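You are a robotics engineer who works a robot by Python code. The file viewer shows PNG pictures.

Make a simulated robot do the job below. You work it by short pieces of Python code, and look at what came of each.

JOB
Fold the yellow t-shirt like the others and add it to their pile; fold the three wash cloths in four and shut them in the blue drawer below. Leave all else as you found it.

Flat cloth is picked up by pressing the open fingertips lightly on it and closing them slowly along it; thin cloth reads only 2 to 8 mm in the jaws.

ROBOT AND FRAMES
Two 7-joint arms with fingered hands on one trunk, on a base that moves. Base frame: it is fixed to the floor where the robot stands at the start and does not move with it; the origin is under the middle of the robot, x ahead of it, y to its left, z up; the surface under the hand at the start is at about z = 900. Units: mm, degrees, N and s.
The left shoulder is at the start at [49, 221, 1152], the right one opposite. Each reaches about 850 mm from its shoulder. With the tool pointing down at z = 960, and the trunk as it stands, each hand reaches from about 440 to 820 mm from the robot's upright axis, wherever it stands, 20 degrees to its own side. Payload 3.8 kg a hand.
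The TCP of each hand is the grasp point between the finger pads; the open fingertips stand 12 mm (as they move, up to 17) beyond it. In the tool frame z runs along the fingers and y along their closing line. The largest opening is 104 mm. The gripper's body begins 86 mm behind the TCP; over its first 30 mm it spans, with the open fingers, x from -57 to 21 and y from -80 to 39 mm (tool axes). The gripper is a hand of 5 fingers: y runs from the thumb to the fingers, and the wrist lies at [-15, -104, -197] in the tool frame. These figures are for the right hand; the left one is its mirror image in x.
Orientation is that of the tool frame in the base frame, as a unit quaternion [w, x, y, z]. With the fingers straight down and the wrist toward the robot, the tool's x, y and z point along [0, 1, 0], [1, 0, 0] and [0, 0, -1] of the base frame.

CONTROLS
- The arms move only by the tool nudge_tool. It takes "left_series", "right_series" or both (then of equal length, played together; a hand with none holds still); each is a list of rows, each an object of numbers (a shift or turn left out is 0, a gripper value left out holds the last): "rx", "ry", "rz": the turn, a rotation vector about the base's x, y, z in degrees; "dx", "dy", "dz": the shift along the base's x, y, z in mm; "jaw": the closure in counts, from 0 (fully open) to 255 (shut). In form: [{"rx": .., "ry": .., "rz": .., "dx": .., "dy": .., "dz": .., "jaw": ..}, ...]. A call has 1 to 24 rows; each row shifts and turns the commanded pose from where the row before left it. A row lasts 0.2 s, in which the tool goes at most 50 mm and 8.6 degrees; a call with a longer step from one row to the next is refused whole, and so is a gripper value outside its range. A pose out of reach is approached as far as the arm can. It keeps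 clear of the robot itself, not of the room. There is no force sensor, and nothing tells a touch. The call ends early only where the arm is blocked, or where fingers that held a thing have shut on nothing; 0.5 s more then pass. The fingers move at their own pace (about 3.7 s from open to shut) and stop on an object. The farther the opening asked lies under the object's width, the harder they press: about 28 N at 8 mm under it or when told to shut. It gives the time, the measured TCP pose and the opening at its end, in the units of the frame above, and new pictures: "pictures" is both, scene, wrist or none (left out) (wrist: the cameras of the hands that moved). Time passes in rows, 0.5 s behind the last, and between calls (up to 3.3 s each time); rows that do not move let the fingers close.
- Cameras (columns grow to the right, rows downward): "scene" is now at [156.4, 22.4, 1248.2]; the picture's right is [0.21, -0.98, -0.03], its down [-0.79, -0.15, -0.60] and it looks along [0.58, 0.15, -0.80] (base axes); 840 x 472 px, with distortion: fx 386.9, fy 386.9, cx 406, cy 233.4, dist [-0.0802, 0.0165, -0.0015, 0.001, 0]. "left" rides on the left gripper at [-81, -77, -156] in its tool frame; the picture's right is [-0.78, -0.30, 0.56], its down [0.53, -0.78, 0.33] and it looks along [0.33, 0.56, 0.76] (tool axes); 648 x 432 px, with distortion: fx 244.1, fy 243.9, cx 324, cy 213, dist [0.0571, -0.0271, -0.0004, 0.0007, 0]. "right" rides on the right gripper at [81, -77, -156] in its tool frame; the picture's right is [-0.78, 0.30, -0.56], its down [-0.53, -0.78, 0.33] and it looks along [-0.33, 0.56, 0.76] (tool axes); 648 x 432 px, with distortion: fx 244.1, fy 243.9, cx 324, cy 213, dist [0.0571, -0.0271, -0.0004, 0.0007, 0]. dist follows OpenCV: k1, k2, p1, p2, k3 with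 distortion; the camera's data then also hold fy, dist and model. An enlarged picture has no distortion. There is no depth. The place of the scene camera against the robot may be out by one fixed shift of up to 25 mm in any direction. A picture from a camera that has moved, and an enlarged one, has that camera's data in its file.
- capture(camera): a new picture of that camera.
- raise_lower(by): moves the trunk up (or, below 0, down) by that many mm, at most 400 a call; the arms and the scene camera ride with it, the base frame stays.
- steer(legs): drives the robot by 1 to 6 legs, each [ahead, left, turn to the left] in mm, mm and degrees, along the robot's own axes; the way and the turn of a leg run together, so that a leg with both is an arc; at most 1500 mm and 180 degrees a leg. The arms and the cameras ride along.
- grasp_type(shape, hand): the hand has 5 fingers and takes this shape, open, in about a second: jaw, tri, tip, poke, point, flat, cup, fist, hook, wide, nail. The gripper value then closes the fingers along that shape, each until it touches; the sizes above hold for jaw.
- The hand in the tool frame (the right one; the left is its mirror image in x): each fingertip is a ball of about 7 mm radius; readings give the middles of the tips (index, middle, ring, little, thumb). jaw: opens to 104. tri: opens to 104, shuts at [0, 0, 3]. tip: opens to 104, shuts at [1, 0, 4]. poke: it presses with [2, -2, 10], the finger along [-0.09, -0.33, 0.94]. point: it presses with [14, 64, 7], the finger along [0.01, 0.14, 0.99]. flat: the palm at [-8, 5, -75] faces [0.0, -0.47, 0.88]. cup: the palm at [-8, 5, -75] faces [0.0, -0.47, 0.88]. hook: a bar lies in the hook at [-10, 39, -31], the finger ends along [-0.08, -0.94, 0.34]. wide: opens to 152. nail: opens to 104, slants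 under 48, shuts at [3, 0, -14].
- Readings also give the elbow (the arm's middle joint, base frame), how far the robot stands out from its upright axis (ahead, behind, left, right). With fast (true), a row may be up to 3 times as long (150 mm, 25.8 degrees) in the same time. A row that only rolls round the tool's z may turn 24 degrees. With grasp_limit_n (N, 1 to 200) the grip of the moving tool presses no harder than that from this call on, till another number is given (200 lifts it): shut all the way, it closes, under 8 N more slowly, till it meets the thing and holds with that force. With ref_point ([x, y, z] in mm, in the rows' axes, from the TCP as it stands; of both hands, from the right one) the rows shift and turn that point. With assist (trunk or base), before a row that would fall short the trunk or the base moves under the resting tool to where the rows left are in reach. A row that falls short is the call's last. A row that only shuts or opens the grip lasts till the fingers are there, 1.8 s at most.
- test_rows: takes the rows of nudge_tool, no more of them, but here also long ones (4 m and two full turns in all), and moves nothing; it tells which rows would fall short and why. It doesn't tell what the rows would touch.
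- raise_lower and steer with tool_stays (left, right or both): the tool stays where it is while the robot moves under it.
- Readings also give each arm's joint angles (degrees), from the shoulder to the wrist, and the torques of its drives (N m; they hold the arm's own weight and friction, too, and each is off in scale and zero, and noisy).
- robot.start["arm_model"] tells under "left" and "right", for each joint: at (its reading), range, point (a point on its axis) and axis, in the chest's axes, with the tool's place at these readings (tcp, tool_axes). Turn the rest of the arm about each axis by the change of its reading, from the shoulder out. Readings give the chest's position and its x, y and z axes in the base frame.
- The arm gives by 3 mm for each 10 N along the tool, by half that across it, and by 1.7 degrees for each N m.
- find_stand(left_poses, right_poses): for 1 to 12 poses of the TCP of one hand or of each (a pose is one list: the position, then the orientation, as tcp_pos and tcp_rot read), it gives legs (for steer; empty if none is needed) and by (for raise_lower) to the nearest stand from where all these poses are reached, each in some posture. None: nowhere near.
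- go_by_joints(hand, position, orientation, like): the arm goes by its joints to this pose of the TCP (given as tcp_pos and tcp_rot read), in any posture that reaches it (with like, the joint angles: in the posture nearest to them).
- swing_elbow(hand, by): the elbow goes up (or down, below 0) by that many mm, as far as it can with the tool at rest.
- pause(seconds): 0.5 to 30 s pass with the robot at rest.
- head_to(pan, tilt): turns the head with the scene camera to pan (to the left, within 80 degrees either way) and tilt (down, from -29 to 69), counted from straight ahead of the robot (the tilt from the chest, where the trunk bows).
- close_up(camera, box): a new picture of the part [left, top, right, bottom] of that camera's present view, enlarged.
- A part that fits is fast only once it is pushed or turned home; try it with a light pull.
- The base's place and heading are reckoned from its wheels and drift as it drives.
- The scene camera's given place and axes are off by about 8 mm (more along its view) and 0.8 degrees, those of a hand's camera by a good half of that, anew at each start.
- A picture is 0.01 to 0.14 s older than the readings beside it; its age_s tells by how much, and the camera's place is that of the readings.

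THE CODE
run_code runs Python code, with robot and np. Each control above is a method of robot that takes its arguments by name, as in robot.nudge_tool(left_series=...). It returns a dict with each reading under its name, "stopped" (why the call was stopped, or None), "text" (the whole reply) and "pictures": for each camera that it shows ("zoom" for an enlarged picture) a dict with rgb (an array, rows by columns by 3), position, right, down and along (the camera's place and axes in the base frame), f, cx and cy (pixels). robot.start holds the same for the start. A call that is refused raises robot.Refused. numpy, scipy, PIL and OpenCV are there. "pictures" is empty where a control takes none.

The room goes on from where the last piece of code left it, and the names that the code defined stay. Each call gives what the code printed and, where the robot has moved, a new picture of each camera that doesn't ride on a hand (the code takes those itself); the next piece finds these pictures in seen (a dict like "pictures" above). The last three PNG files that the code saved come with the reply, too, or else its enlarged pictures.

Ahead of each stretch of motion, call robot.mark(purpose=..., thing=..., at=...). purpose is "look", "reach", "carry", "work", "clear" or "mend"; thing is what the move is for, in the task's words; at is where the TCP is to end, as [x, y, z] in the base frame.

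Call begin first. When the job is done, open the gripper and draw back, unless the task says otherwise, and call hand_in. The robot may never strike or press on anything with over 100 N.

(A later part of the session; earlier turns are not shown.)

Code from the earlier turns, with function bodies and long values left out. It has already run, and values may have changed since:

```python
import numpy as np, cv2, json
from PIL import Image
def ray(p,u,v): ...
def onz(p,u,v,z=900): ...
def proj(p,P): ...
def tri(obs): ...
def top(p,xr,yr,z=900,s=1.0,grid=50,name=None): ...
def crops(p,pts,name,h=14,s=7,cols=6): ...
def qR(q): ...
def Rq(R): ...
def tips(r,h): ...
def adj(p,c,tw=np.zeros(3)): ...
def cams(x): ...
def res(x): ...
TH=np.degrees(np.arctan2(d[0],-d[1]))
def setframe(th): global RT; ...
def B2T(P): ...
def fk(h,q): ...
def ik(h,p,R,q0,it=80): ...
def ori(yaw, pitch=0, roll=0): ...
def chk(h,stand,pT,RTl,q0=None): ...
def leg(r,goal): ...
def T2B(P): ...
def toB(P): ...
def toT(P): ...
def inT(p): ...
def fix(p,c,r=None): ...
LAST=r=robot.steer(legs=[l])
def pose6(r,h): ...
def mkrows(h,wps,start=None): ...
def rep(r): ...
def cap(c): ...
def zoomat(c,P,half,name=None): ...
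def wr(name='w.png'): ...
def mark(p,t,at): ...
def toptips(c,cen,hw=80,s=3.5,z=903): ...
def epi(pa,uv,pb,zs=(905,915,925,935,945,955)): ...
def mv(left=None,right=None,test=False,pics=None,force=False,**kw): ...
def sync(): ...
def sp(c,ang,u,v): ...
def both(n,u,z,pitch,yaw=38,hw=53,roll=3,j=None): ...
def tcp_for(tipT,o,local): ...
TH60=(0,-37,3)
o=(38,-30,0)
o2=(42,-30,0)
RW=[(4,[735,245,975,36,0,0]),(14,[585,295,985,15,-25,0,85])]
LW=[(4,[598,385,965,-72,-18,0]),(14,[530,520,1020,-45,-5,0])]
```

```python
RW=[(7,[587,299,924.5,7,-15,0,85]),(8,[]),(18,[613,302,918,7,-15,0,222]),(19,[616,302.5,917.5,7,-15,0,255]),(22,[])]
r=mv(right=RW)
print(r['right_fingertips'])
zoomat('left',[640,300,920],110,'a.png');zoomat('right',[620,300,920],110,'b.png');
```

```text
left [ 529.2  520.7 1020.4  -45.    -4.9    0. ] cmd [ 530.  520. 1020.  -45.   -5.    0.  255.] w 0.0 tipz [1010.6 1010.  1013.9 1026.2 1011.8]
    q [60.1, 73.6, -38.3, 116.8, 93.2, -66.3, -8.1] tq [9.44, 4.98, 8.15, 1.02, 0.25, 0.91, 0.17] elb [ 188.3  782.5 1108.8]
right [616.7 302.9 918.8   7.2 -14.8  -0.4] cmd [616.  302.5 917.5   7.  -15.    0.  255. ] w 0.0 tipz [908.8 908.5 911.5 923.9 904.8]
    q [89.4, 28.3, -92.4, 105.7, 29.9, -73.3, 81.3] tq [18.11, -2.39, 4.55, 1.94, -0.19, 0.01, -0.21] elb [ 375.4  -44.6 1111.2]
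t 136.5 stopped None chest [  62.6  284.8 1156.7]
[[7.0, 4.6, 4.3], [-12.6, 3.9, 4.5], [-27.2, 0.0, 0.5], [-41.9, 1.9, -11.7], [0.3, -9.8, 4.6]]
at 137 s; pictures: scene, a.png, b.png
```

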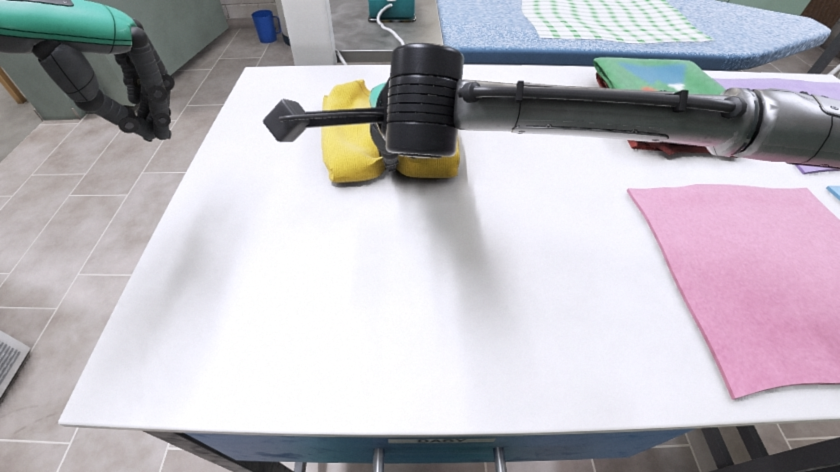

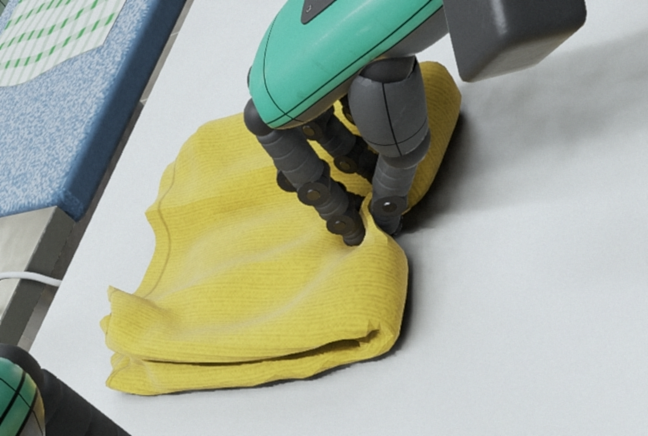

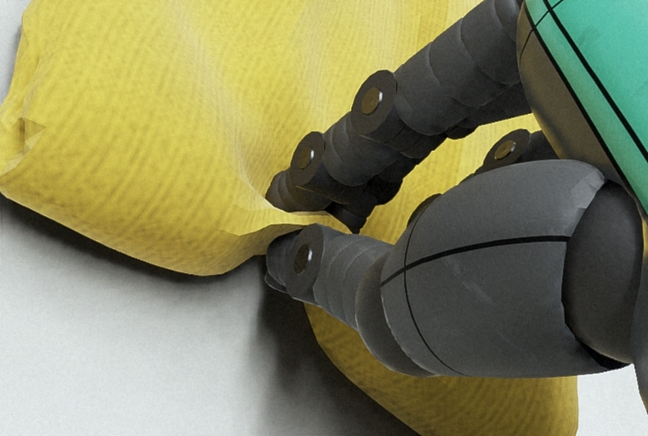

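```python
mark('carry','yellow t-shirt',[843,-119,975])
RW=[(4,[620,303,955,7,-14,0]),(10,[655,305,1060,5,-12,0]),(17,[660,300,1165,2,-10,0])]
r=mv(right=RW)
print(r['right_fingertips'])
zoomat('right',[660,300,1130],150,'b.png');wr()
```

```text
left [ 529.4  520.7 1020.3  -45.    -4.9    0. ] cmd [ 530.  520. 1020.  -45.   -5.    0.  255.] w 0.0 tipz [1009.7 1009.9 1013.8 1026.1 1011.5]
    q [60.1, 73.6, -38.3, 116.8, 93.2, -66.3, -8.1] tq [9.53, 4.49, 8.0, 1.02, 0.17, 0.91, 0.08] elb [ 188.3  782.5 1108.8]
right [ 659.9  301.3 1165.     2.1   -9.9   -0.5] cmd [ 660.  300. 1165.    2.  -10.    0.  255.] w 0.0 tipz [1153.2 1153.8 1158.2 1170.2 1152.4]
    q [111.2, 17.4, -75.5, 81.5, 58.4, -87.9, 59.3] tq [22.16, -1.68, 4.62, -0.5, -0.45, 0.39, -0.22] elb [ 383.8    8.2 1225. ]
t 140.7 stopped None chest [  62.9  284.8 1156.7]
[[7.4, 5.6, 5.8], [-6.2, 4.6, 5.1], [-26.5, -0.2, 0.0], [-41.9, 1.9, -11.7], [0.4, -9.0, 4.1]]
at 142 s; pictures: scene, b.png, w.png
```

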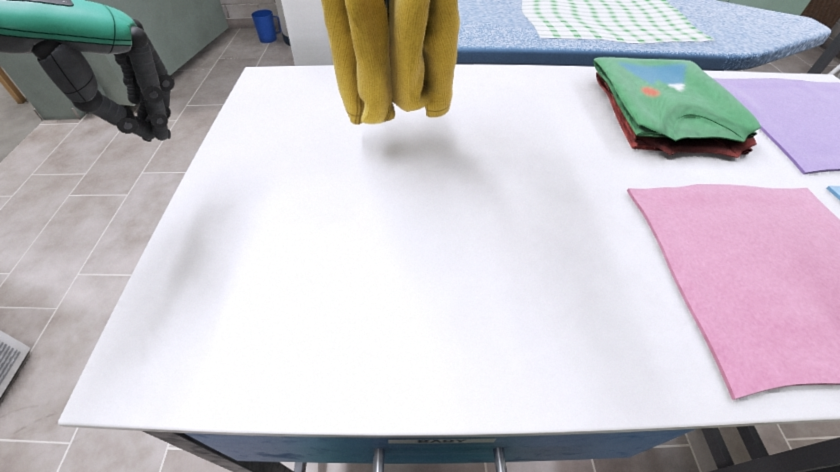

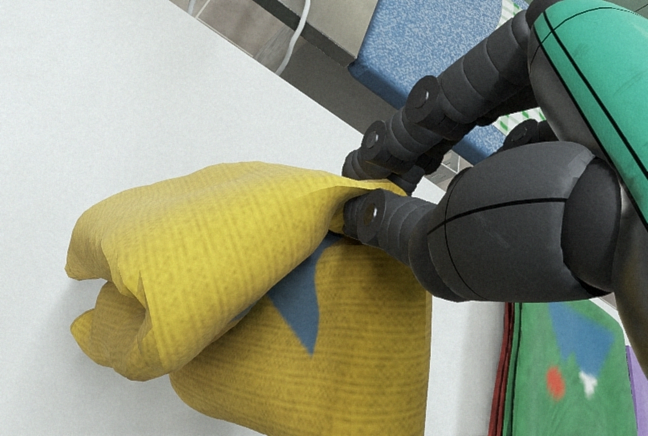

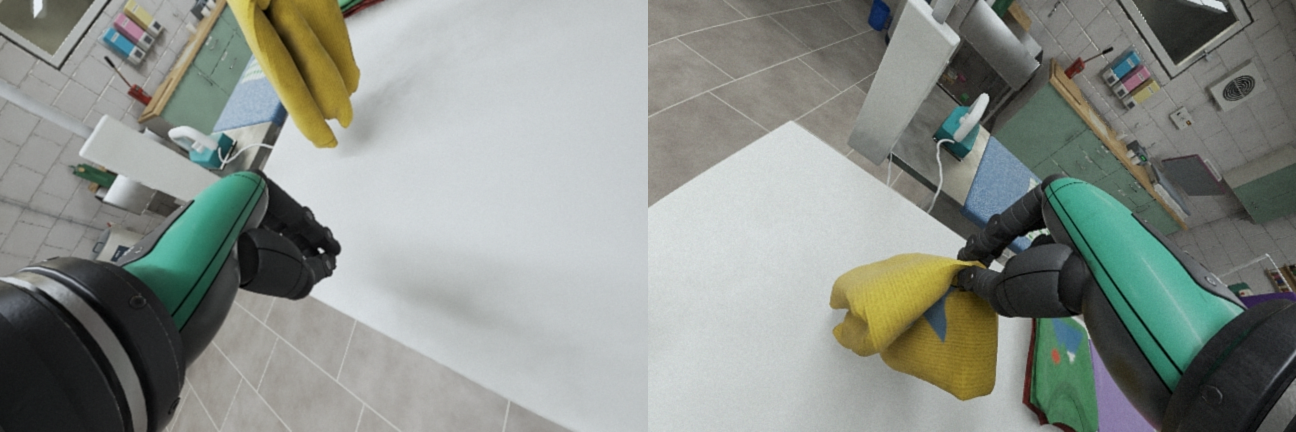

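```python
r=mv(right=[(7,[650,200,1215,2,-12,0])],quiet=True)
l=leg(LAST,(68,-35,0));print(l)
LAST=r=robot.steer(legs=[l]);sync();rep(r)
x,y,hd=r['robot x, y, heading'];print(toT([x,y,0]),hd-TH, r['right_fingertips'])
top(cap('scene'),(280,950),(-550,250),z=903,name='t0.png',s=1.3);wr()
```

```text
[15.091160011827842, -319.26673963216376, -0.8026268444784179]
left [ 546.9  187.5 1021.2  -45.4   -4.7    0.3] cmd [ 546.9  187.5 1021.2  -45.4   -4.7    0.3  255. ] w 0.0 tipz [1010.6 1010.8 1014.8 1027.2 1012.4]
    q [60.0, 73.6, -38.4, 116.9, 93.0, -66.2, -8.0] tq [9.08, 5.79, 8.05, 0.94, 0.12, 0.93, 0.14] elb [ 206.5  455.4 1109.1]
right [ 667.4 -132.6 1214.8    1.8  -11.9    0.2] cmd [ 667.4 -132.6 1214.8    1.8  -11.9    0.2  255. ] w 0.0 tipz [1203.3 1203.7 1207.7 1219.5 1201.9]
    q [113.2, 32.7, -70.6, 90.1, 62.9, -89.0, 51.8] tq [20.22, -2.79, 5.19, -0.12, -0.33, 0.63, -0.23] elb [ 371.4 -394.4 1230.9]
t 147.4 stopped None chest [  79.5  -46.5 1157.7]
[ 68.8 -44.3   0. ] 0.7026268444784165 [[7.4, 5.6, 5.8], [-6.2, 4.6, 5.1], [-26.5, -0.2, 0.0], [-41.9, 1.9, -11.7], [0.4, -9.0, 4.1]]
at 149 s; pictures: scene, t0.png, w.png
```

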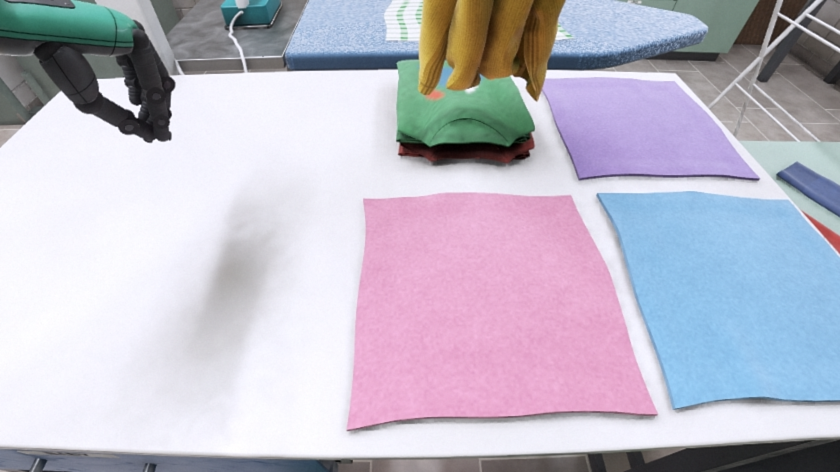

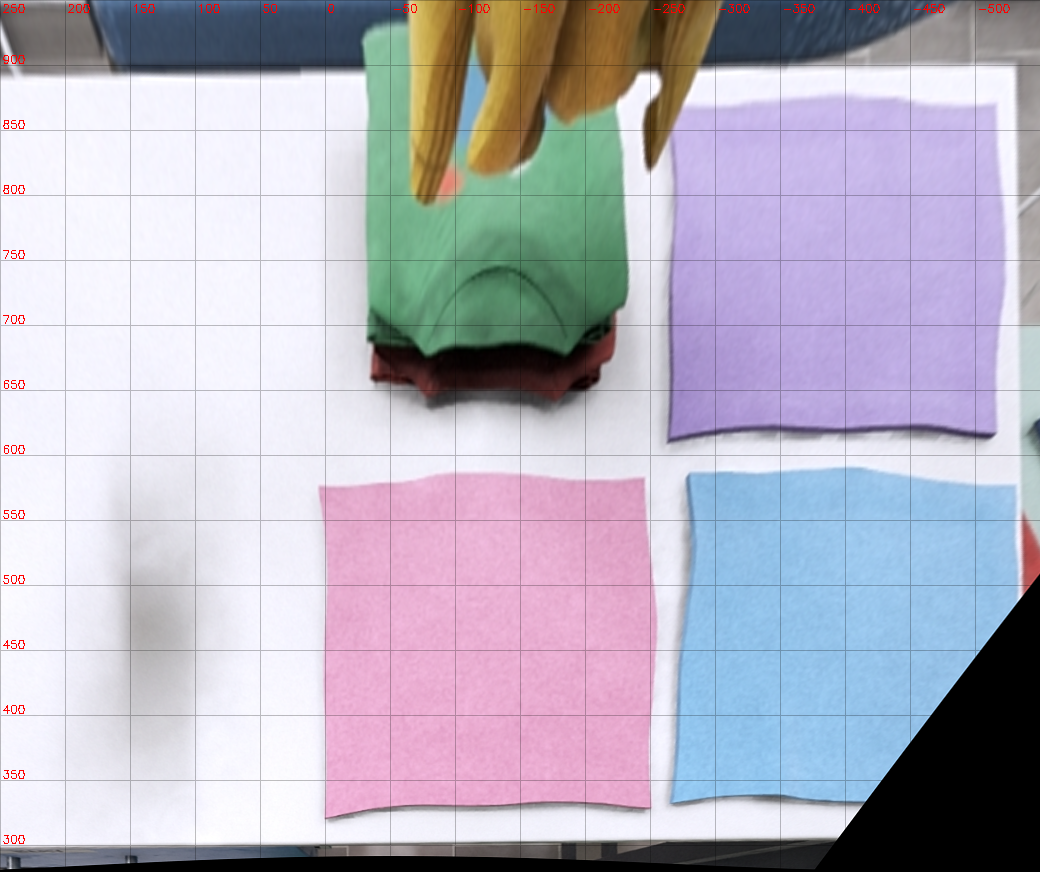

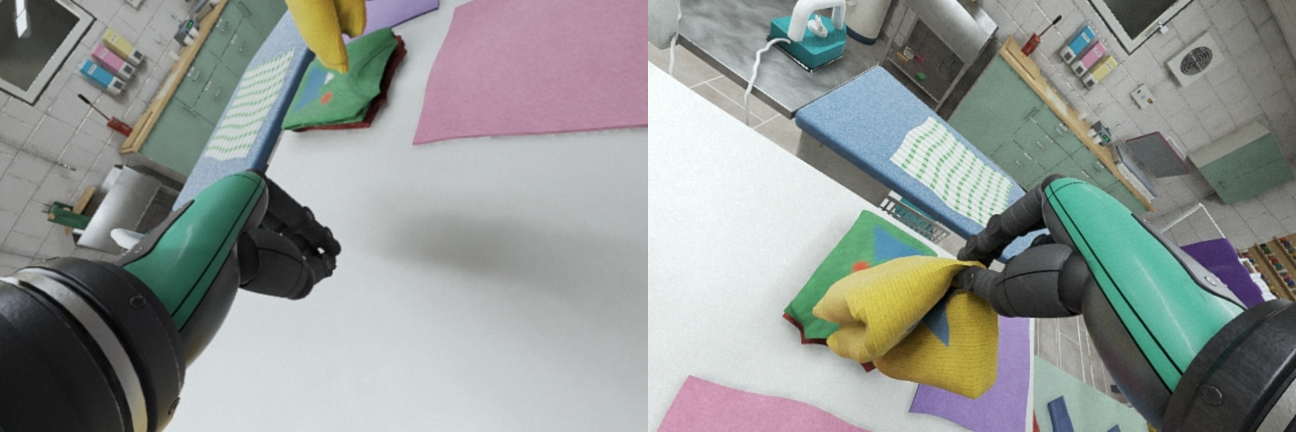

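```python
z=robot.close_up(camera='scene',box=[380,0,600,124])['pictures']['zoom'];Image.fromarray(z['rgb']).save('a.png');ZC=inT(fix(z,'scene'))
z=robot.close_up(camera='left',box=[255,0,420,110])['pictures']['zoom'];Image.fromarray(z['rgb']).save('b.png');ZB=inT(fix(z,'left'))
z=robot.close_up(camera='right',box=[130,240,400,420])['pictures']['zoom'];Image.fromarray(z['rgb']).save('c.png');ZA=inT(fix(z,'right'))
```

```text
at 151 s; pictures: a.png, b.png, c.png
```

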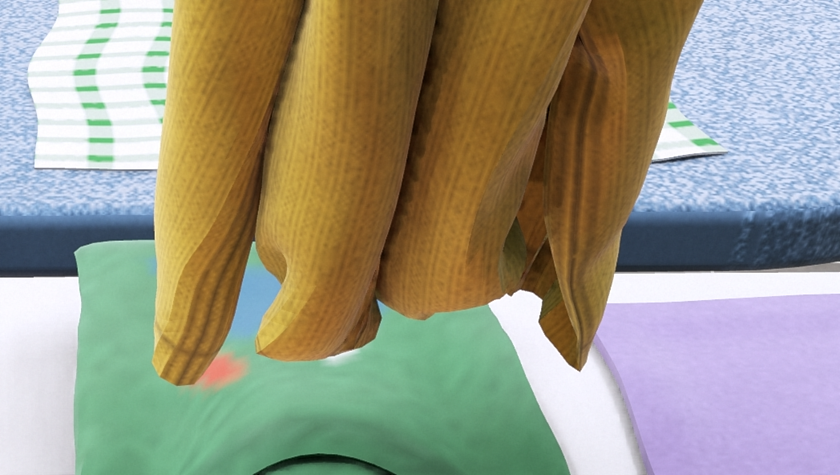

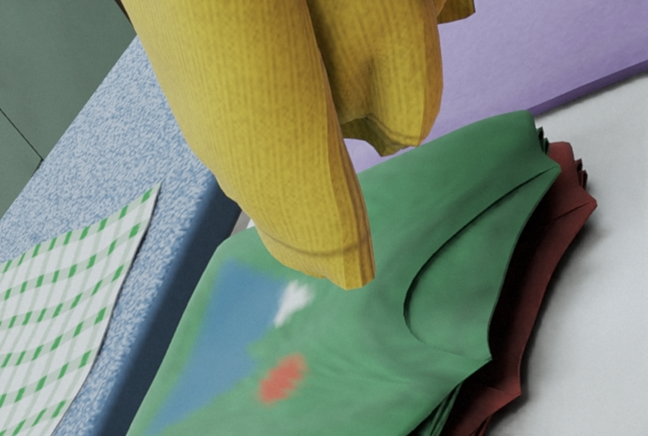

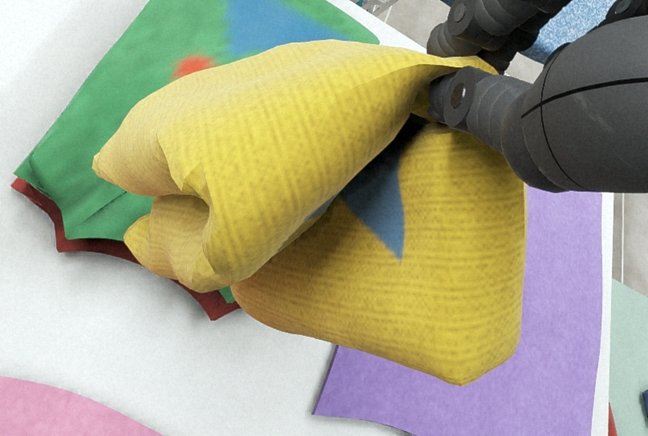

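```python
mark('mend','yellow t-shirt',[625,220,930])
l=leg(LAST,(30,220,0));print(l)
LAST=r=robot.steer(legs=[l]);sync();rep(r)
x,y,hd=r['robot x, y, heading'];print(toT([x,y,0]),hd-TH)
RW=[(8,[440,218,1165,0,5,0]),(11,[445,218,1115,0,8,0]),(16,[530,218,1040,0,12,0]),(20,[600,218,965,0,14,0]),(23,[625,218,932,0,15,0])]
mv(right=RW,test=True)
```

```text
[-37.19086713139112, 264.49247810532756, -0.7026268444784165]
left [ 509.9  451.8 1020.6  -46.    -4.9    0.2] cmd [ 509.9  451.8 1020.6  -46.    -4.9    0.2  255. ] w 0.0 tipz [1010.  1010.2 1014.2 1026.5 1010.8]
    q [60.0, 73.6, -38.4, 116.9, 93.1, -66.1, -8.0] tq [9.62, 4.89, 7.81, 1.1, 0.16, 0.9, 0.15] elb [ 171.8  720.1 1110.1]
right [ 626.4  130.7 1215.     1.2  -11.9   -0. ] cmd [ 626.4  130.7 1215.     1.2  -11.9   -0.   255. ] w 0.0 tipz [1203.5 1204.  1208.  1219.9 1202.8]
    q [113.2, 32.7, -70.7, 90.1, 62.9, -89.1, 51.8] tq [20.72, -2.63, 5.05, -0.14, -0.39, 0.57, -0.26] elb [ 327.8 -130.9 1230.9]
t 154.3 stopped None chest [  39.6  223.5 1157.8]
[ 30.2 221.8   0. ] 0.10262684447841863
step 39 mm 2.9 deg; every row is in reach
at 155 s; pictures: scene
```

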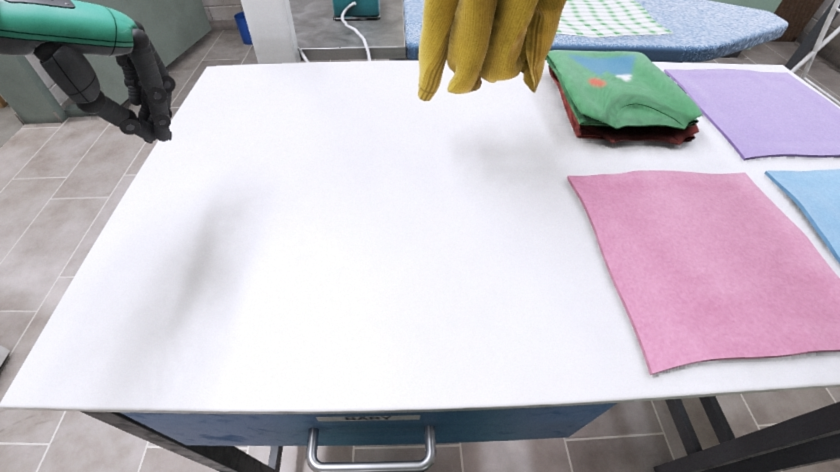

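```python
r=mv(right=RW)
wr();zoomat('left',[520,220,920],150,'a.png');
```

```text
left [ 509.9  452.2 1020.5  -46.    -4.9    0.1] cmd [ 509.9  451.8 1020.6  -46.    -4.9    0.2  255. ] w 0.0 tipz [1009.9 1010.1 1014.  1026.3 1012.2]
    q [60.0, 73.6, -38.4, 116.9, 93.1, -66.2, -8.0] tq [9.45, 5.07, 8.25, 0.95, 0.24, 0.97, 0.07] elb [ 172.   720.2 1109.1]
right [625.  218.4 931.8   0.   15.2  -0.2] cmd [625. 218. 932.   0.  15.   0. 255.] w 0.0 tipz [917.7 918.7 925.  935.8 923.5]
    q [97.9, 16.3, -90.6, 72.3, 71.7, -77.7, 58.0] tq [23.14, -2.18, 5.02, 1.05, -0.16, 0.36, -0.24] elb [ 367.3  -51.  1152. ]
t 162.1 stopped None chest [  39.7  223.8 1157.6]
at 163 s; pictures: scene, w.png, a.png
```

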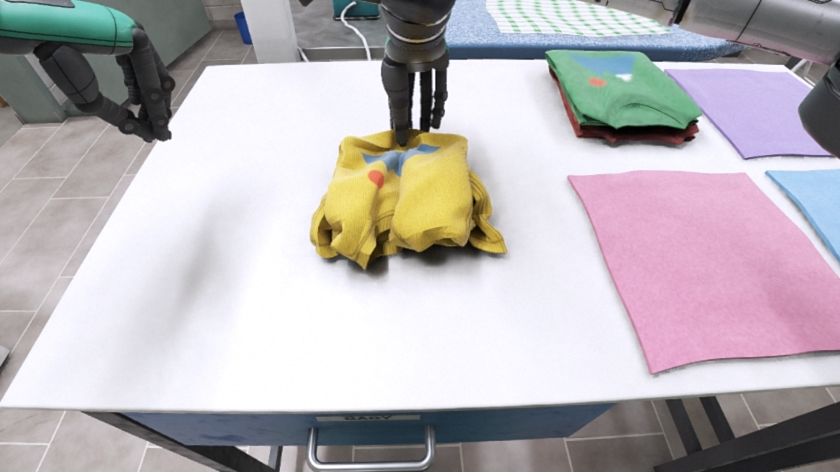

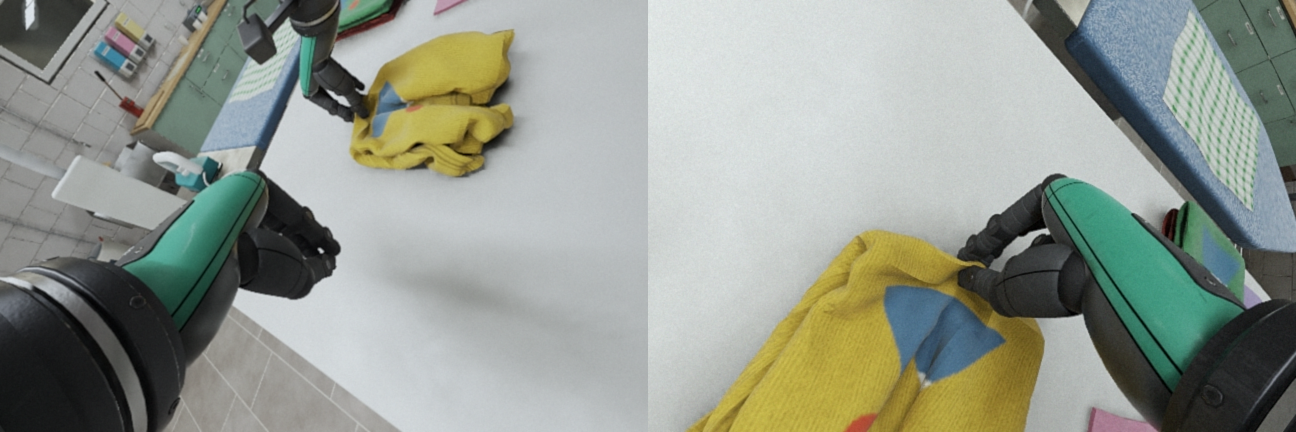

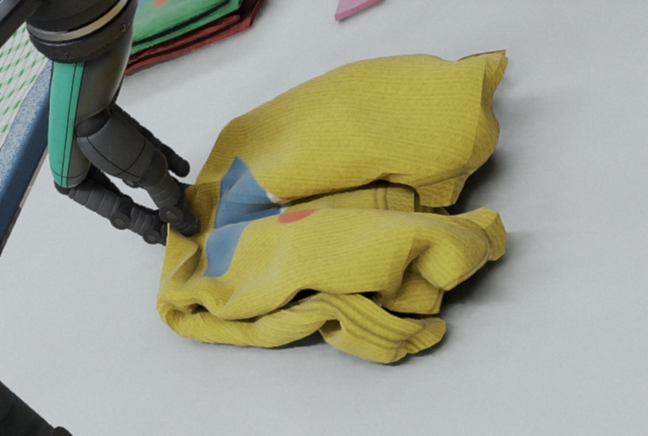

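```python
mark('mend','yellow t-shirt',[520,60,1020])
RW=[(4,[628,218,936,0,10,0,185]),(7,[628,214,975,4,5,0,160]),(18,[500,70,1020,45,0,0,130])]
r=mv(right=RW)
zoomat('scene',[530,215,920],140,'c.png');zoomat('right',[520,220,920],150,'b.png');top(cap('scene'),(350,700),(40,400),z=915,name='t0.png',s=2.4,grid=20);
```

```text
left [ 509.9  452.2 1020.5  -46.    -4.9    0.1] cmd [ 509.9  451.8 1020.6  -46.    -4.9    0.2  255. ] w 0.0 tipz [1009.9 1009.6 1014.  1026.3 1012.5]
    q [59.9, 73.6, -38.4, 116.9, 93.1, -66.1, -8.0] tq [9.33, 4.37, 8.2, 1.27, 0.16, 0.94, 0.12] elb [ 172.2  720.1 1110. ]
right [ 500.    70.7 1019.6   45.2   -0.1   -0.2] cmd [ 500.   70. 1020.   45.    0.    0.  130.] w 49.7 tipz [1009.3 1008.7 1012.7 1025.2 1009.1]
    q [100.1, 67.3, -81.4, 119.8, 90.7, -62.1, 8.8] tq [15.23, -1.97, 5.54, 0.34, 0.16, 0.64, -0.3] elb [ 218.  -255.7 1163.1]
t 167.4 stopped None chest [  39.5  223.8 1158. ]
at 167 s; pictures: scene, c.png, b.png, t0.png
```

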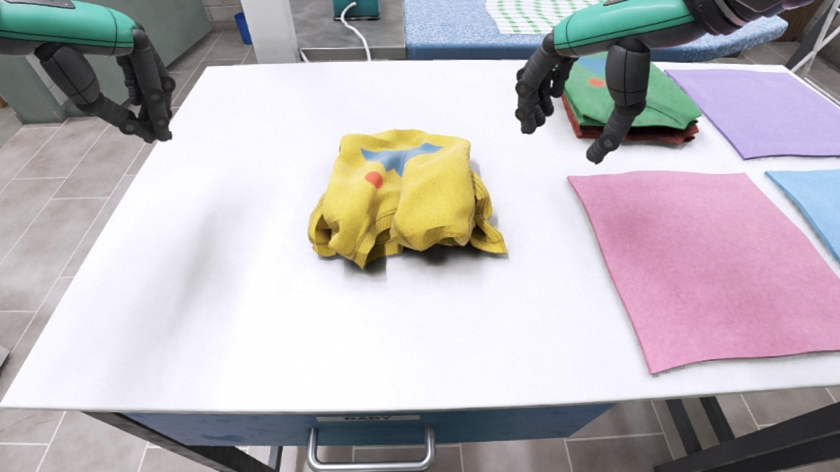

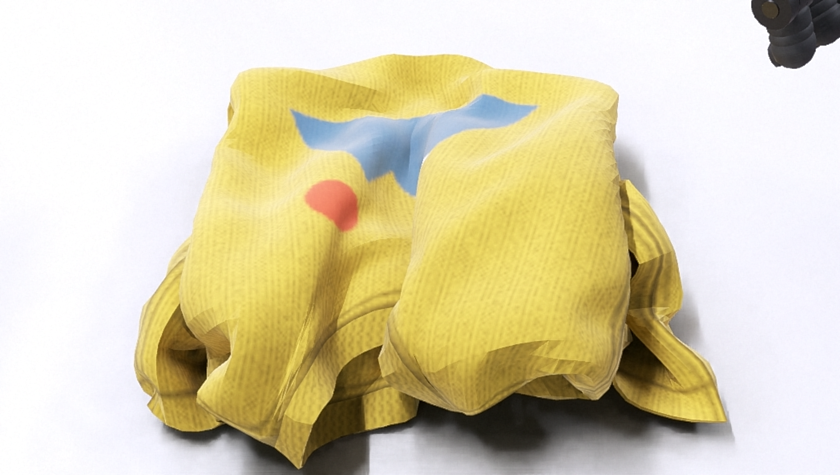

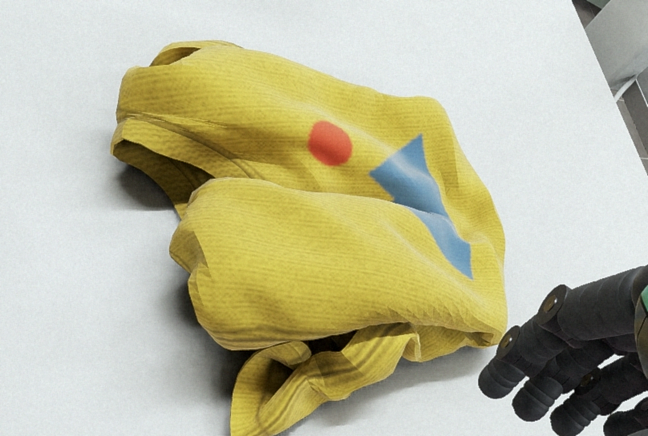

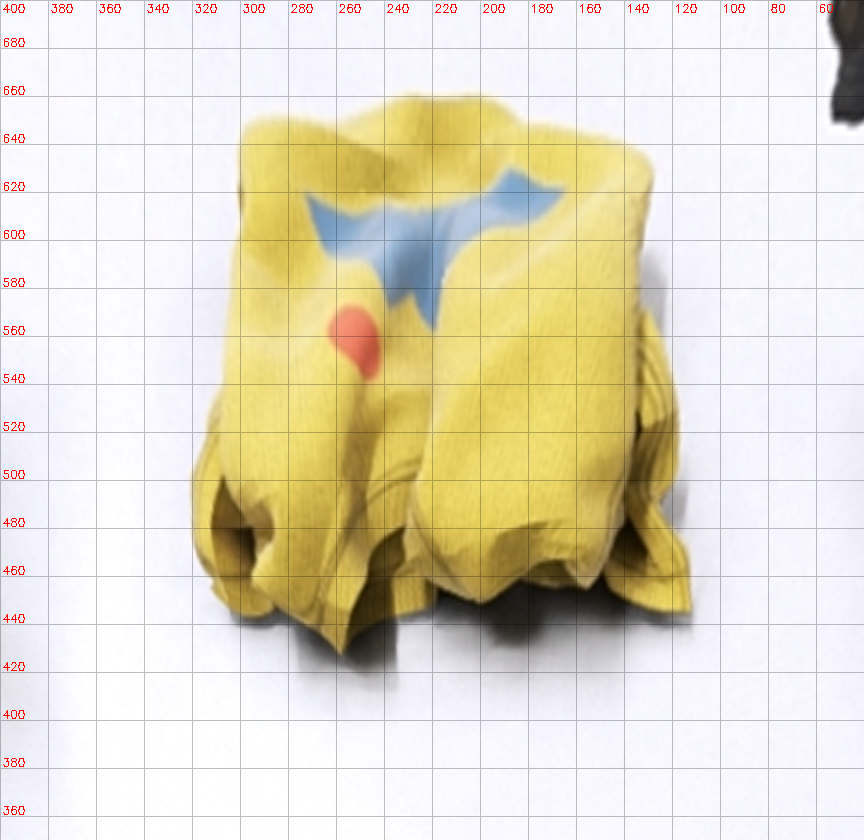

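```python
ZC=zoomat('scene',[530,215,920],140);ZA=zoomat('right',[520,220,920],150);ZB=zoomat('left',[500,220,920],130,'a.png')
for uv in [(301,468),(197,398),(470,414),(600,398),(383,370),(725,421),(160,425),(520,345),(260,380)]:
    print(uv,[(z,onz(ZC,*uv,z)[:2].round().tolist(),proj(ZA,onz(ZC,*uv,z)).round().tolist(),proj(ZB,onz(ZC,*uv,z)).round().tolist()) for z in (910,925,940,955)])
Image.fromarray(ZA['rgb']).save('b.png')
```

```text
(301, 468) [(910, [430.0, 257.0], [112.0, 158.0], [483.0, 279.0]), (925, [420.0, 255.0], [85.0, 140.0], [514.0, 249.0]), (940, [410.0, 253.0], [54.0, 119.0], [549.0, 213.0]), (955, [399.0, 251.0], [18.0, 94.0], [590.0, 173.0])]
(197, 398) [(910, [461.0, 296.0], [166.0, 96.0], [381.0, 358.0]), (925, [449.0, 292.0], [144.0, 78.0], [408.0, 331.0]), (940, [437.0, 288.0], [117.0, 57.0], [440.0, 299.0]), (955, [425.0, 285.0], [86.0, 33.0], [477.0, 262.0])]
(470, 414) [(910, [453.0, 199.0], [193.0, 267.0], [449.0, 180.0]), (925, [441.0, 200.0], [169.0, 252.0], [477.0, 151.0]), (940, [430.0, 201.0], [142.0, 235.0], [508.0, 117.0]), (955, [418.0, 202.0], [109.0, 215.0], [544.0, 79.0])]
(600, 398) [(910, [459.0, 153.0], [232.0, 355.0], [453.0, 107.0]), (925, [448.0, 156.0], [209.0, 343.0], [479.0, 78.0]), (940, [436.0, 159.0], [182.0, 328.0], [509.0, 45.0]), (955, [424.0, 162.0], [150.0, 311.0], [543.0, 7.0])]
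(383, 370) [(910, [473.0, 230.0], [223.0, 209.0], [385.0, 240.0]), (925, [461.0, 229.0], [201.0, 194.0], [411.0, 213.0]), (940, [448.0, 229.0], [176.0, 177.0], [440.0, 181.0]), (955, [436.0, 228.0], [147.0, 156.0], [474.0, 145.0])]
(725, 421) [(910, [449.0, 110.0], [230.0, 448.0], [497.0, 35.0]), (925, [437.0, 115.0], [206.0, 438.0], [524.0, 5.0]), (940, [426.0, 120.0], [177.0, 425.0], [554.0, -30.0]), (955, [415.0, 126.0], [143.0, 411.0], [589.0, -69.0])]
(160, 425) [(910, [449.0, 307.0], [135.0, 73.0], [405.0, 381.0]), (925, [438.0, 303.0], [111.0, 54.0], [435.0, 353.0]), (940, [427.0, 299.0], [83.0, 33.0], [468.0, 321.0]), (955, [415.0, 295.0], [50.0, 7.0], [507.0, 283.0])]
(520, 345) [(910, [485.0, 180.0], [271.0, 298.0], [383.0, 162.0]), (925, [472.0, 181.0], [250.0, 285.0], [407.0, 135.0]), (940, [459.0, 183.0], [227.0, 270.0], [435.0, 104.0]), (955, [446.0, 185.0], [199.0, 252.0], [466.0, 68.0])]
(260, 380) [(910, [469.0, 274.0], [193.0, 134.0], [373.0, 318.0]), (925, [457.0, 272.0], [171.0, 117.0], [399.0, 290.0]), (940, [445.0, 269.0], [146.0, 97.0], [429.0, 259.0]), (955, [432.0, 266.0], [116.0, 75.0], [464.0, 223.0])]
at 167 s; pictures: a.png, b.png
```

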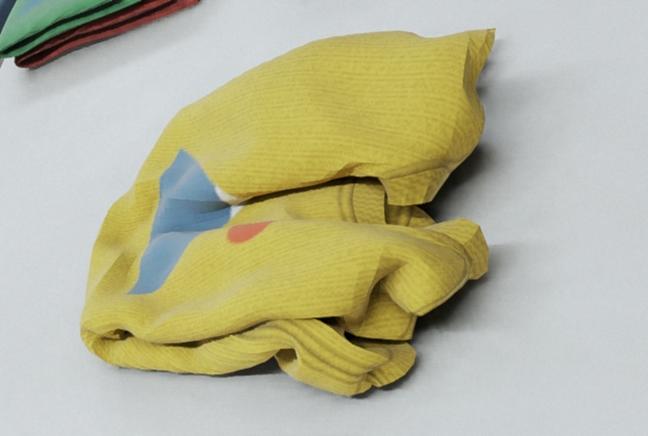

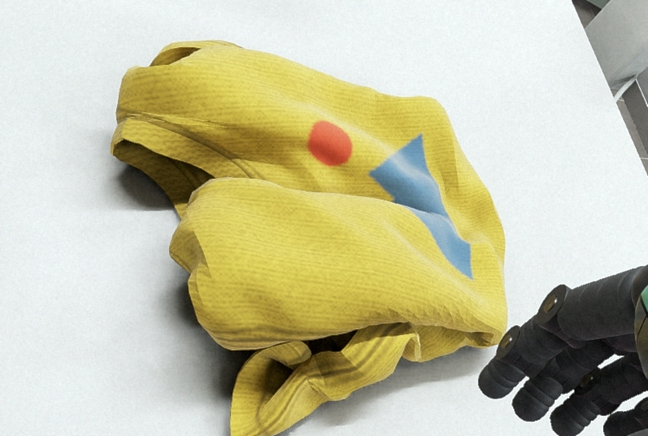

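```python
mark('mend','yellow t-shirt',[459,274,932])
LW=[(9,[452,300,985,-39,-18,0,130]),(14,[457,275,933,-38,-22,0,120])]
RW=[(9,[455,160,980,39,-18,0,125]),(14,[462,177,931,38,-22,0,120])]
if mv(LW,RW,test=True):
    r=mv(LW,RW)
    zoomat('left',[457,275,930],100,'a.png');zoomat('right',[462,177,930],100,'b.png');zoomat('scene',[460,225,930],130,'c.png');
```

```text
step 26 mm 2.9 deg; every row is in reach
left [457.1 275.5 933.  -38.1 -21.8  -0.1] cmd [457. 275. 933. -38. -22.   0. 120.] w 54.0 tipz [935.3 934.5 938.9 951.4 910.8]
    q [43.6, 60.0, -52.2, 140.1, 31.1, -51.2, 40.4] tq [7.93, 3.23, 6.58, 3.83, -0.35, 0.89, 0.1] elb [ 190.9  685.8 1028.9]
right [461.6 176.9 931.   38.2 -21.9   0.1] cmd [462. 177. 931.  38. -22.   0. 120.] w 54.5 tipz [932.9 933.8 936.7 949.6 907.6]
    q [80.5, 64.5, -89.4, 138.8, 26.1, -43.6, 59.5] tq [12.89, -0.99, 4.5, 3.58, -0.26, 0.49, -0.26] elb [ 224.4 -247.9 1107.9]
t 170.5 stopped None chest [  39.5  223.6 1157.8]
at 172 s; pictures: scene, a.png, b.png, c.png
```

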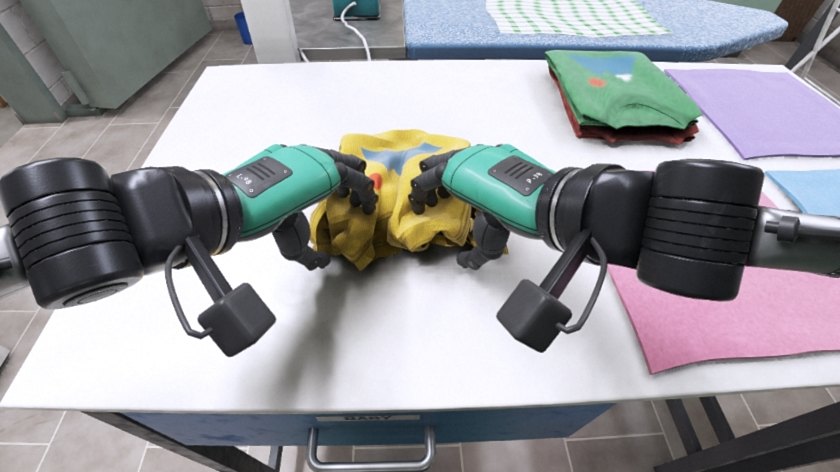

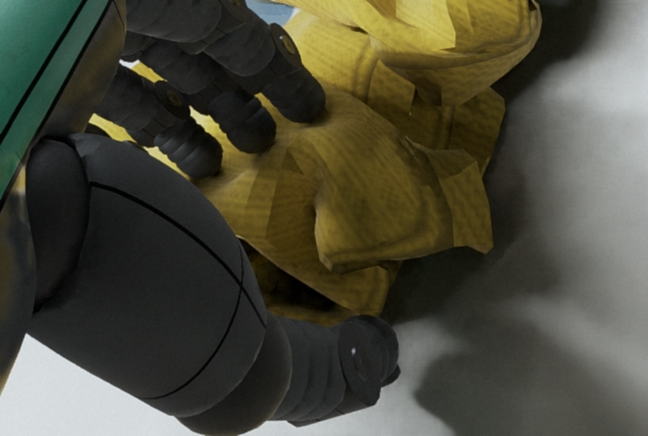

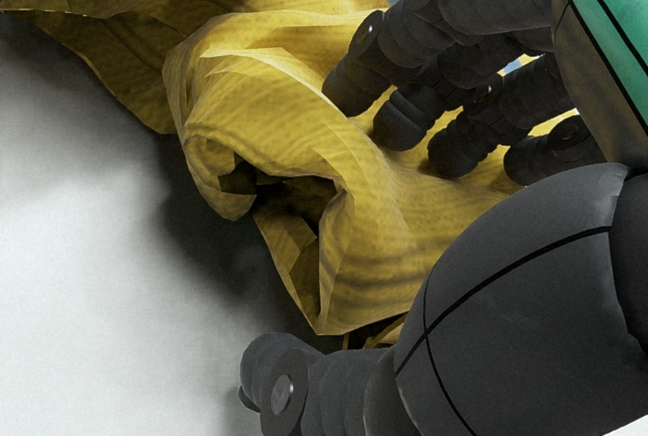

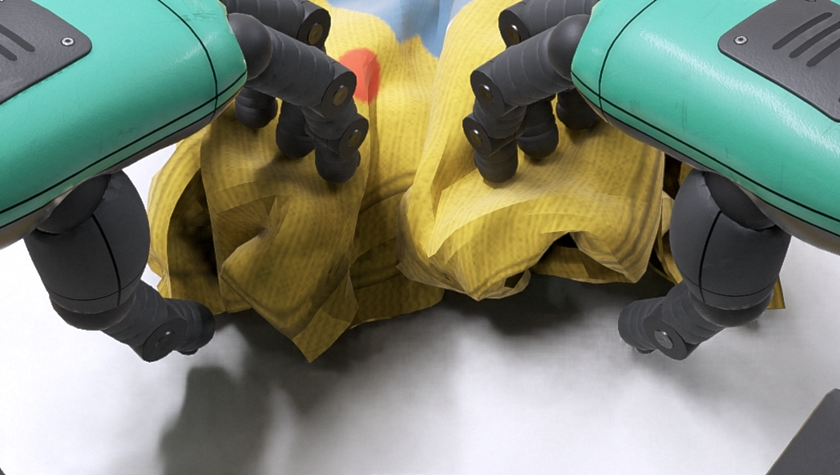

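```python
LW=[(8,[459,273,926,None,None,None,222]),(9,[459,273,926,None,None,None,255]),(12,[])]
RW=[(8,[464,178,924,None,None,None,222]),(9,[464,178,924,None,None,None,255]),(12,[])]
r=mv(LW,RW);print(r['left_fingertips'],r['right_fingertips'])
LW=[(4,[470,278,965,-38,-20,0]),(14,[600,288,1100,-35,-25,0])]
RW=[(4,[474,172,965,38,-20,0]),(14,[600,156,1100,35,-25,0])]
r=mv(LW,RW);print(r['left_fingertips'],r['right_fingertips'])
wr();zoomat('scene',[600,225,990],190,'c.png');
```

```text
left [458.9 273.4 925.9 -38.1 -21.8  -0.1] cmd [459. 273. 926. -38. -22.   0. 255.] w 5.4 tipz [919.2 920.4 920.4 933.8 921.5]
    q [42.9, 59.2, -52.7, 139.3, 29.8, -50.9, 40.3] tq [8.19, 2.88, 6.12, 4.0, -0.39, 0.86, 0.1] elb [ 191.7  683.9 1024.1]
right [463.9 178.  923.7  38.3 -21.8  -0. ] cmd [464. 178. 924.  38. -22.   0. 255.] w 6.2 tipz [918.1 918.3 918.6 931.  914.4]
    q [79.3, 63.9, -89.6, 138.0, 24.5, -43.2, 59.9] tq [12.67, -1.1, 4.56, 3.06, -0.21, 0.39, -0.25] elb [ 226.4 -246.5 1103.9]
t 176.1 stopped None chest [  39.5  223.8 1157.8]
[[-11.4, 8.2, 3.0], [10.8, 11.0, 2.8], [28.0, 6.9, 1.1], [43.4, 9.2, -12.4], [0.1, 3.5, -1.4]] [[9.5, 10.4, 2.7], [-11.0, 10.9, 2.6], [-27.9, 8.0, 1.2], [-43.4, 9.5, -11.6], [3.7, -3.8, 0.9]]
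left [ 599.9  288.3 1099.4  -34.9  -24.9   -0.2] cmd [ 600.  288. 1100.  -35.  -25.    0.  255.] w 3.8 tipz [1091.8 1094.1 1093.7 1106.4 1097.6]
    q [71.1, 43.5, -44.6, 112.5, 57.2, -63.1, 22.9] tq [13.67, 0.74, 7.39, 2.25, -0.37, 0.99, 0.14] elb [ 291.1  630.6 1071. ]
right [ 600.1  156.2 1100.2   34.8  -25.1   -0.2] cmd [ 600.  156. 1100.   35.  -25.    0.  255.] w 3.5 tipz [1093.9 1094.5 1094.9 1106.7 1090.9]
    q [101.8, 54.6, -80.9, 112.7, 66.2, -45.1, 34.7] tq [17.73, -1.94, 5.85, 0.24, -0.21, 0.8, -0.21] elb [ 270.5 -217.8 1171.1]
t 179.7 stopped None chest [  39.4  223.8 1158.2]
[[-4.9, 7.7, 4.2], [10.4, 14.5, 4.8], [27.5, 5.1, 0.9], [42.9, 7.2, -12.2], [6.5, 5.6, -3.1]] [[7.9, 12.3, 4.9], [-11.2, 11.1, 3.8], [-27.1, 5.2, 0.6], [-41.9, 6.8, -11.6], [2.5, -2.6, 1.3]]
at 180 s; pictures: scene, w.png, c.png
```

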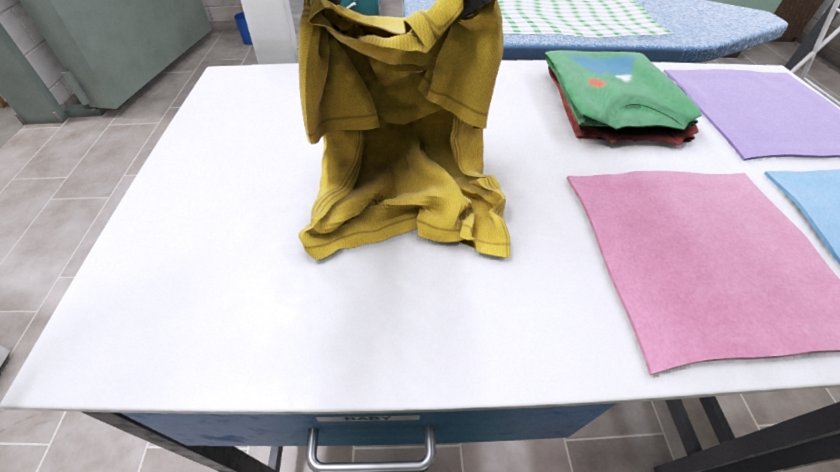

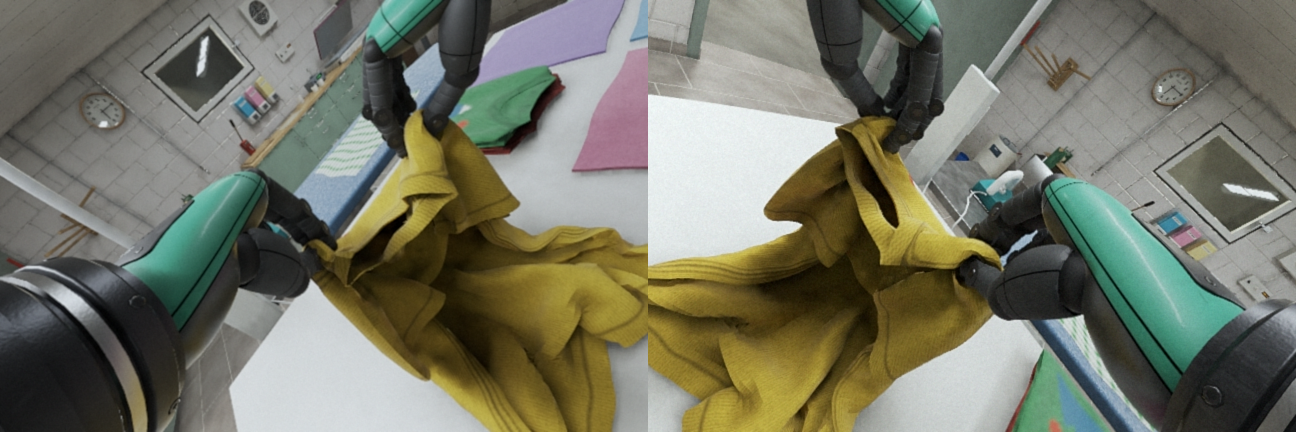

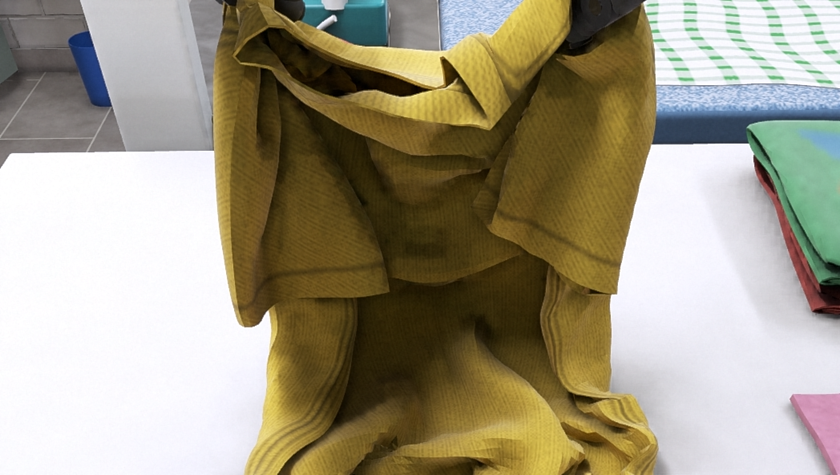

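```python
mark('mend','yellow t-shirt',[500,320,1365])
LW=[(8,[560,305,1240,-38,-32,0]),(16,[500,318,1365,-42,-40,0])]
RW=[(8,[560,140,1240,38,-32,0]),(16,[500,126,1365,42,-40,0])]
r=mv(LW,RW);print(r['left_fingertips'],r['right_fingertips'])
wr()
```

```text
left [ 499.1  315.6 1364.9  -42.1  -40.    -0.3] cmd [ 500.  318. 1365.  -42.  -40.    0.  255.] w 3.8 tipz [1360.3 1363.5 1360.4 1371.7 1363.8]
    q [95.4, 42.5, -27.9, 109.8, 78.9, -76.3, 21.5] tq [11.38, 2.85, 6.71, -2.02, -1.12, 0.57, -0.17] elb [ 304.7  631.6 1168.9]
right [ 499.7  127.9 1365.4   41.9  -39.9    0.2] cmd [ 500.  126. 1365.   42.  -40.    0.  255.] w 3.2 tipz [1362.9 1362.6 1361.2 1371.5 1356.3]
    q [121.1, 59.4, -62.1, 109.5, 96.1, -56.0, 22.0] tq [14.53, -1.76, 4.21, -4.54, -0.61, 0.34, -0.42] elb [ 230.1 -234.9 1232.8]
t 183.7 stopped None chest [  39.5  223.5 1157.7]
[[-5.8, 8.1, 3.7], [10.4, 14.5, 4.8], [27.5, 5.1, 0.9], [42.9, 7.2, -12.2], [6.5, 5.6, -3.1]] [[7.9, 13.2, 5.2], [-11.2, 11.1, 3.8], [-27.1, 5.2, 0.6], [-41.9, 6.8, -11.6], [3.0, -1.9, 1.2]]
at 184 s; pictures: scene, w.png
```

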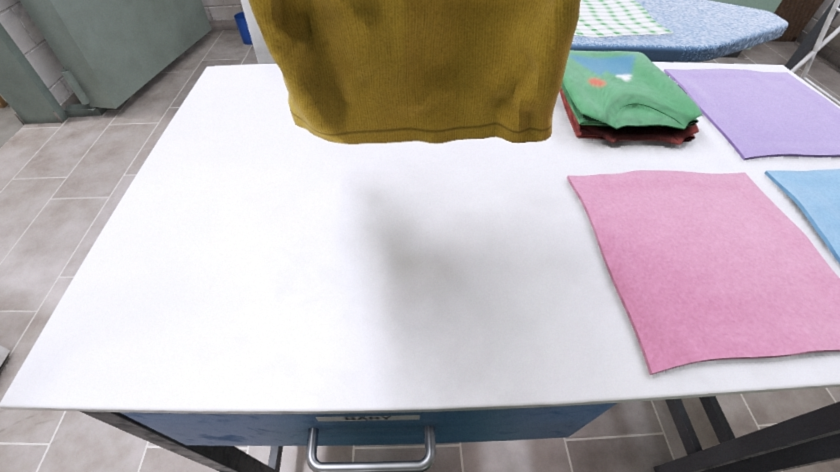

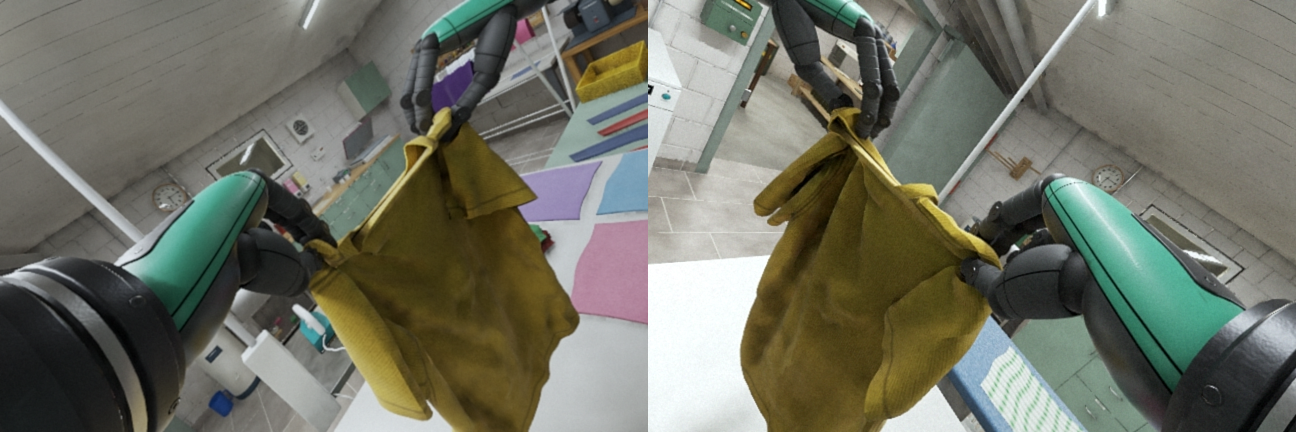

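```python
r=mv([(2,[497,311,1365])],[(2,[497,132,1365])],quiet=True)
l=leg(LAST,(40,284,0));print(l)
LAST=r=robot.steer(legs=[l]);sync();rep(r)
x,y,hd=r['robot x, y, heading'];print(toT([x,y,0]),hd-TH)
cb=290;hw=89
def two(n,a,z,yaw,pitch,j=None,hw=hw,cb=cb,roll=0): return (n,[a,cb+hw,z,-yaw,pitch,-roll,j]),(n,[a,cb-hw,z,yaw,pitch,roll,j])
W=[two(6,392,1335,45,-30),two(10,435,1265,42,-28),two(15,575,1125,38,-24),two(19,705,1015,35,-22),two(22,770,960,35,-22),two(24,795,935,35,-22)]
LW,RW=[w[0] for w in W],[w[1] for w in W]
mv(LW,RW,test=True)
zoomat('left',[500,290,1050],170,'a.png');zoomat('right',[500,290,1050],170,'b.png');
```

```text
[9.819302312053612, 62.27710929100657, -0.10262684447841863]
left [ 506.5  372.8 1364.7  -42.1  -40.    -0.3] cmd [ 506.5  372.8 1364.7  -42.1  -40.    -0.3  255. ] w 3.8 tipz [1360.1 1363.3 1359.1 1371.5 1363.6]
    q [95.7, 42.1, -28.3, 110.2, 78.4, -76.5, 22.5] tq [11.56, 0.64, 5.67, -0.78, -0.77, 0.89, 0.01] elb [ 316.8  693.3 1169.9]
right [ 506.9  194.8 1364.8   41.7  -39.9    0.2] cmd [ 506.9  194.8 1364.8   41.7  -39.9    0.2  255. ] w 3.2 tipz [1362.3 1362.  1360.6 1370.9 1355.7]
    q [121.3, 58.9, -62.1, 110.0, 95.2, -56.1, 23.2] tq [14.15, -2.86, 4.56, -3.76, -0.3, 0.77, -0.37] elb [ 241.2 -170.3 1234. ]
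t 187.6 stopped None chest [  49.1  286.9 1157.4]
[ 38.2 290.3   0. ] -0.19737315552158208
step 45 mm 2.4 deg; every row is in reach
at 189 s; pictures: scene, a.png, b.png
```

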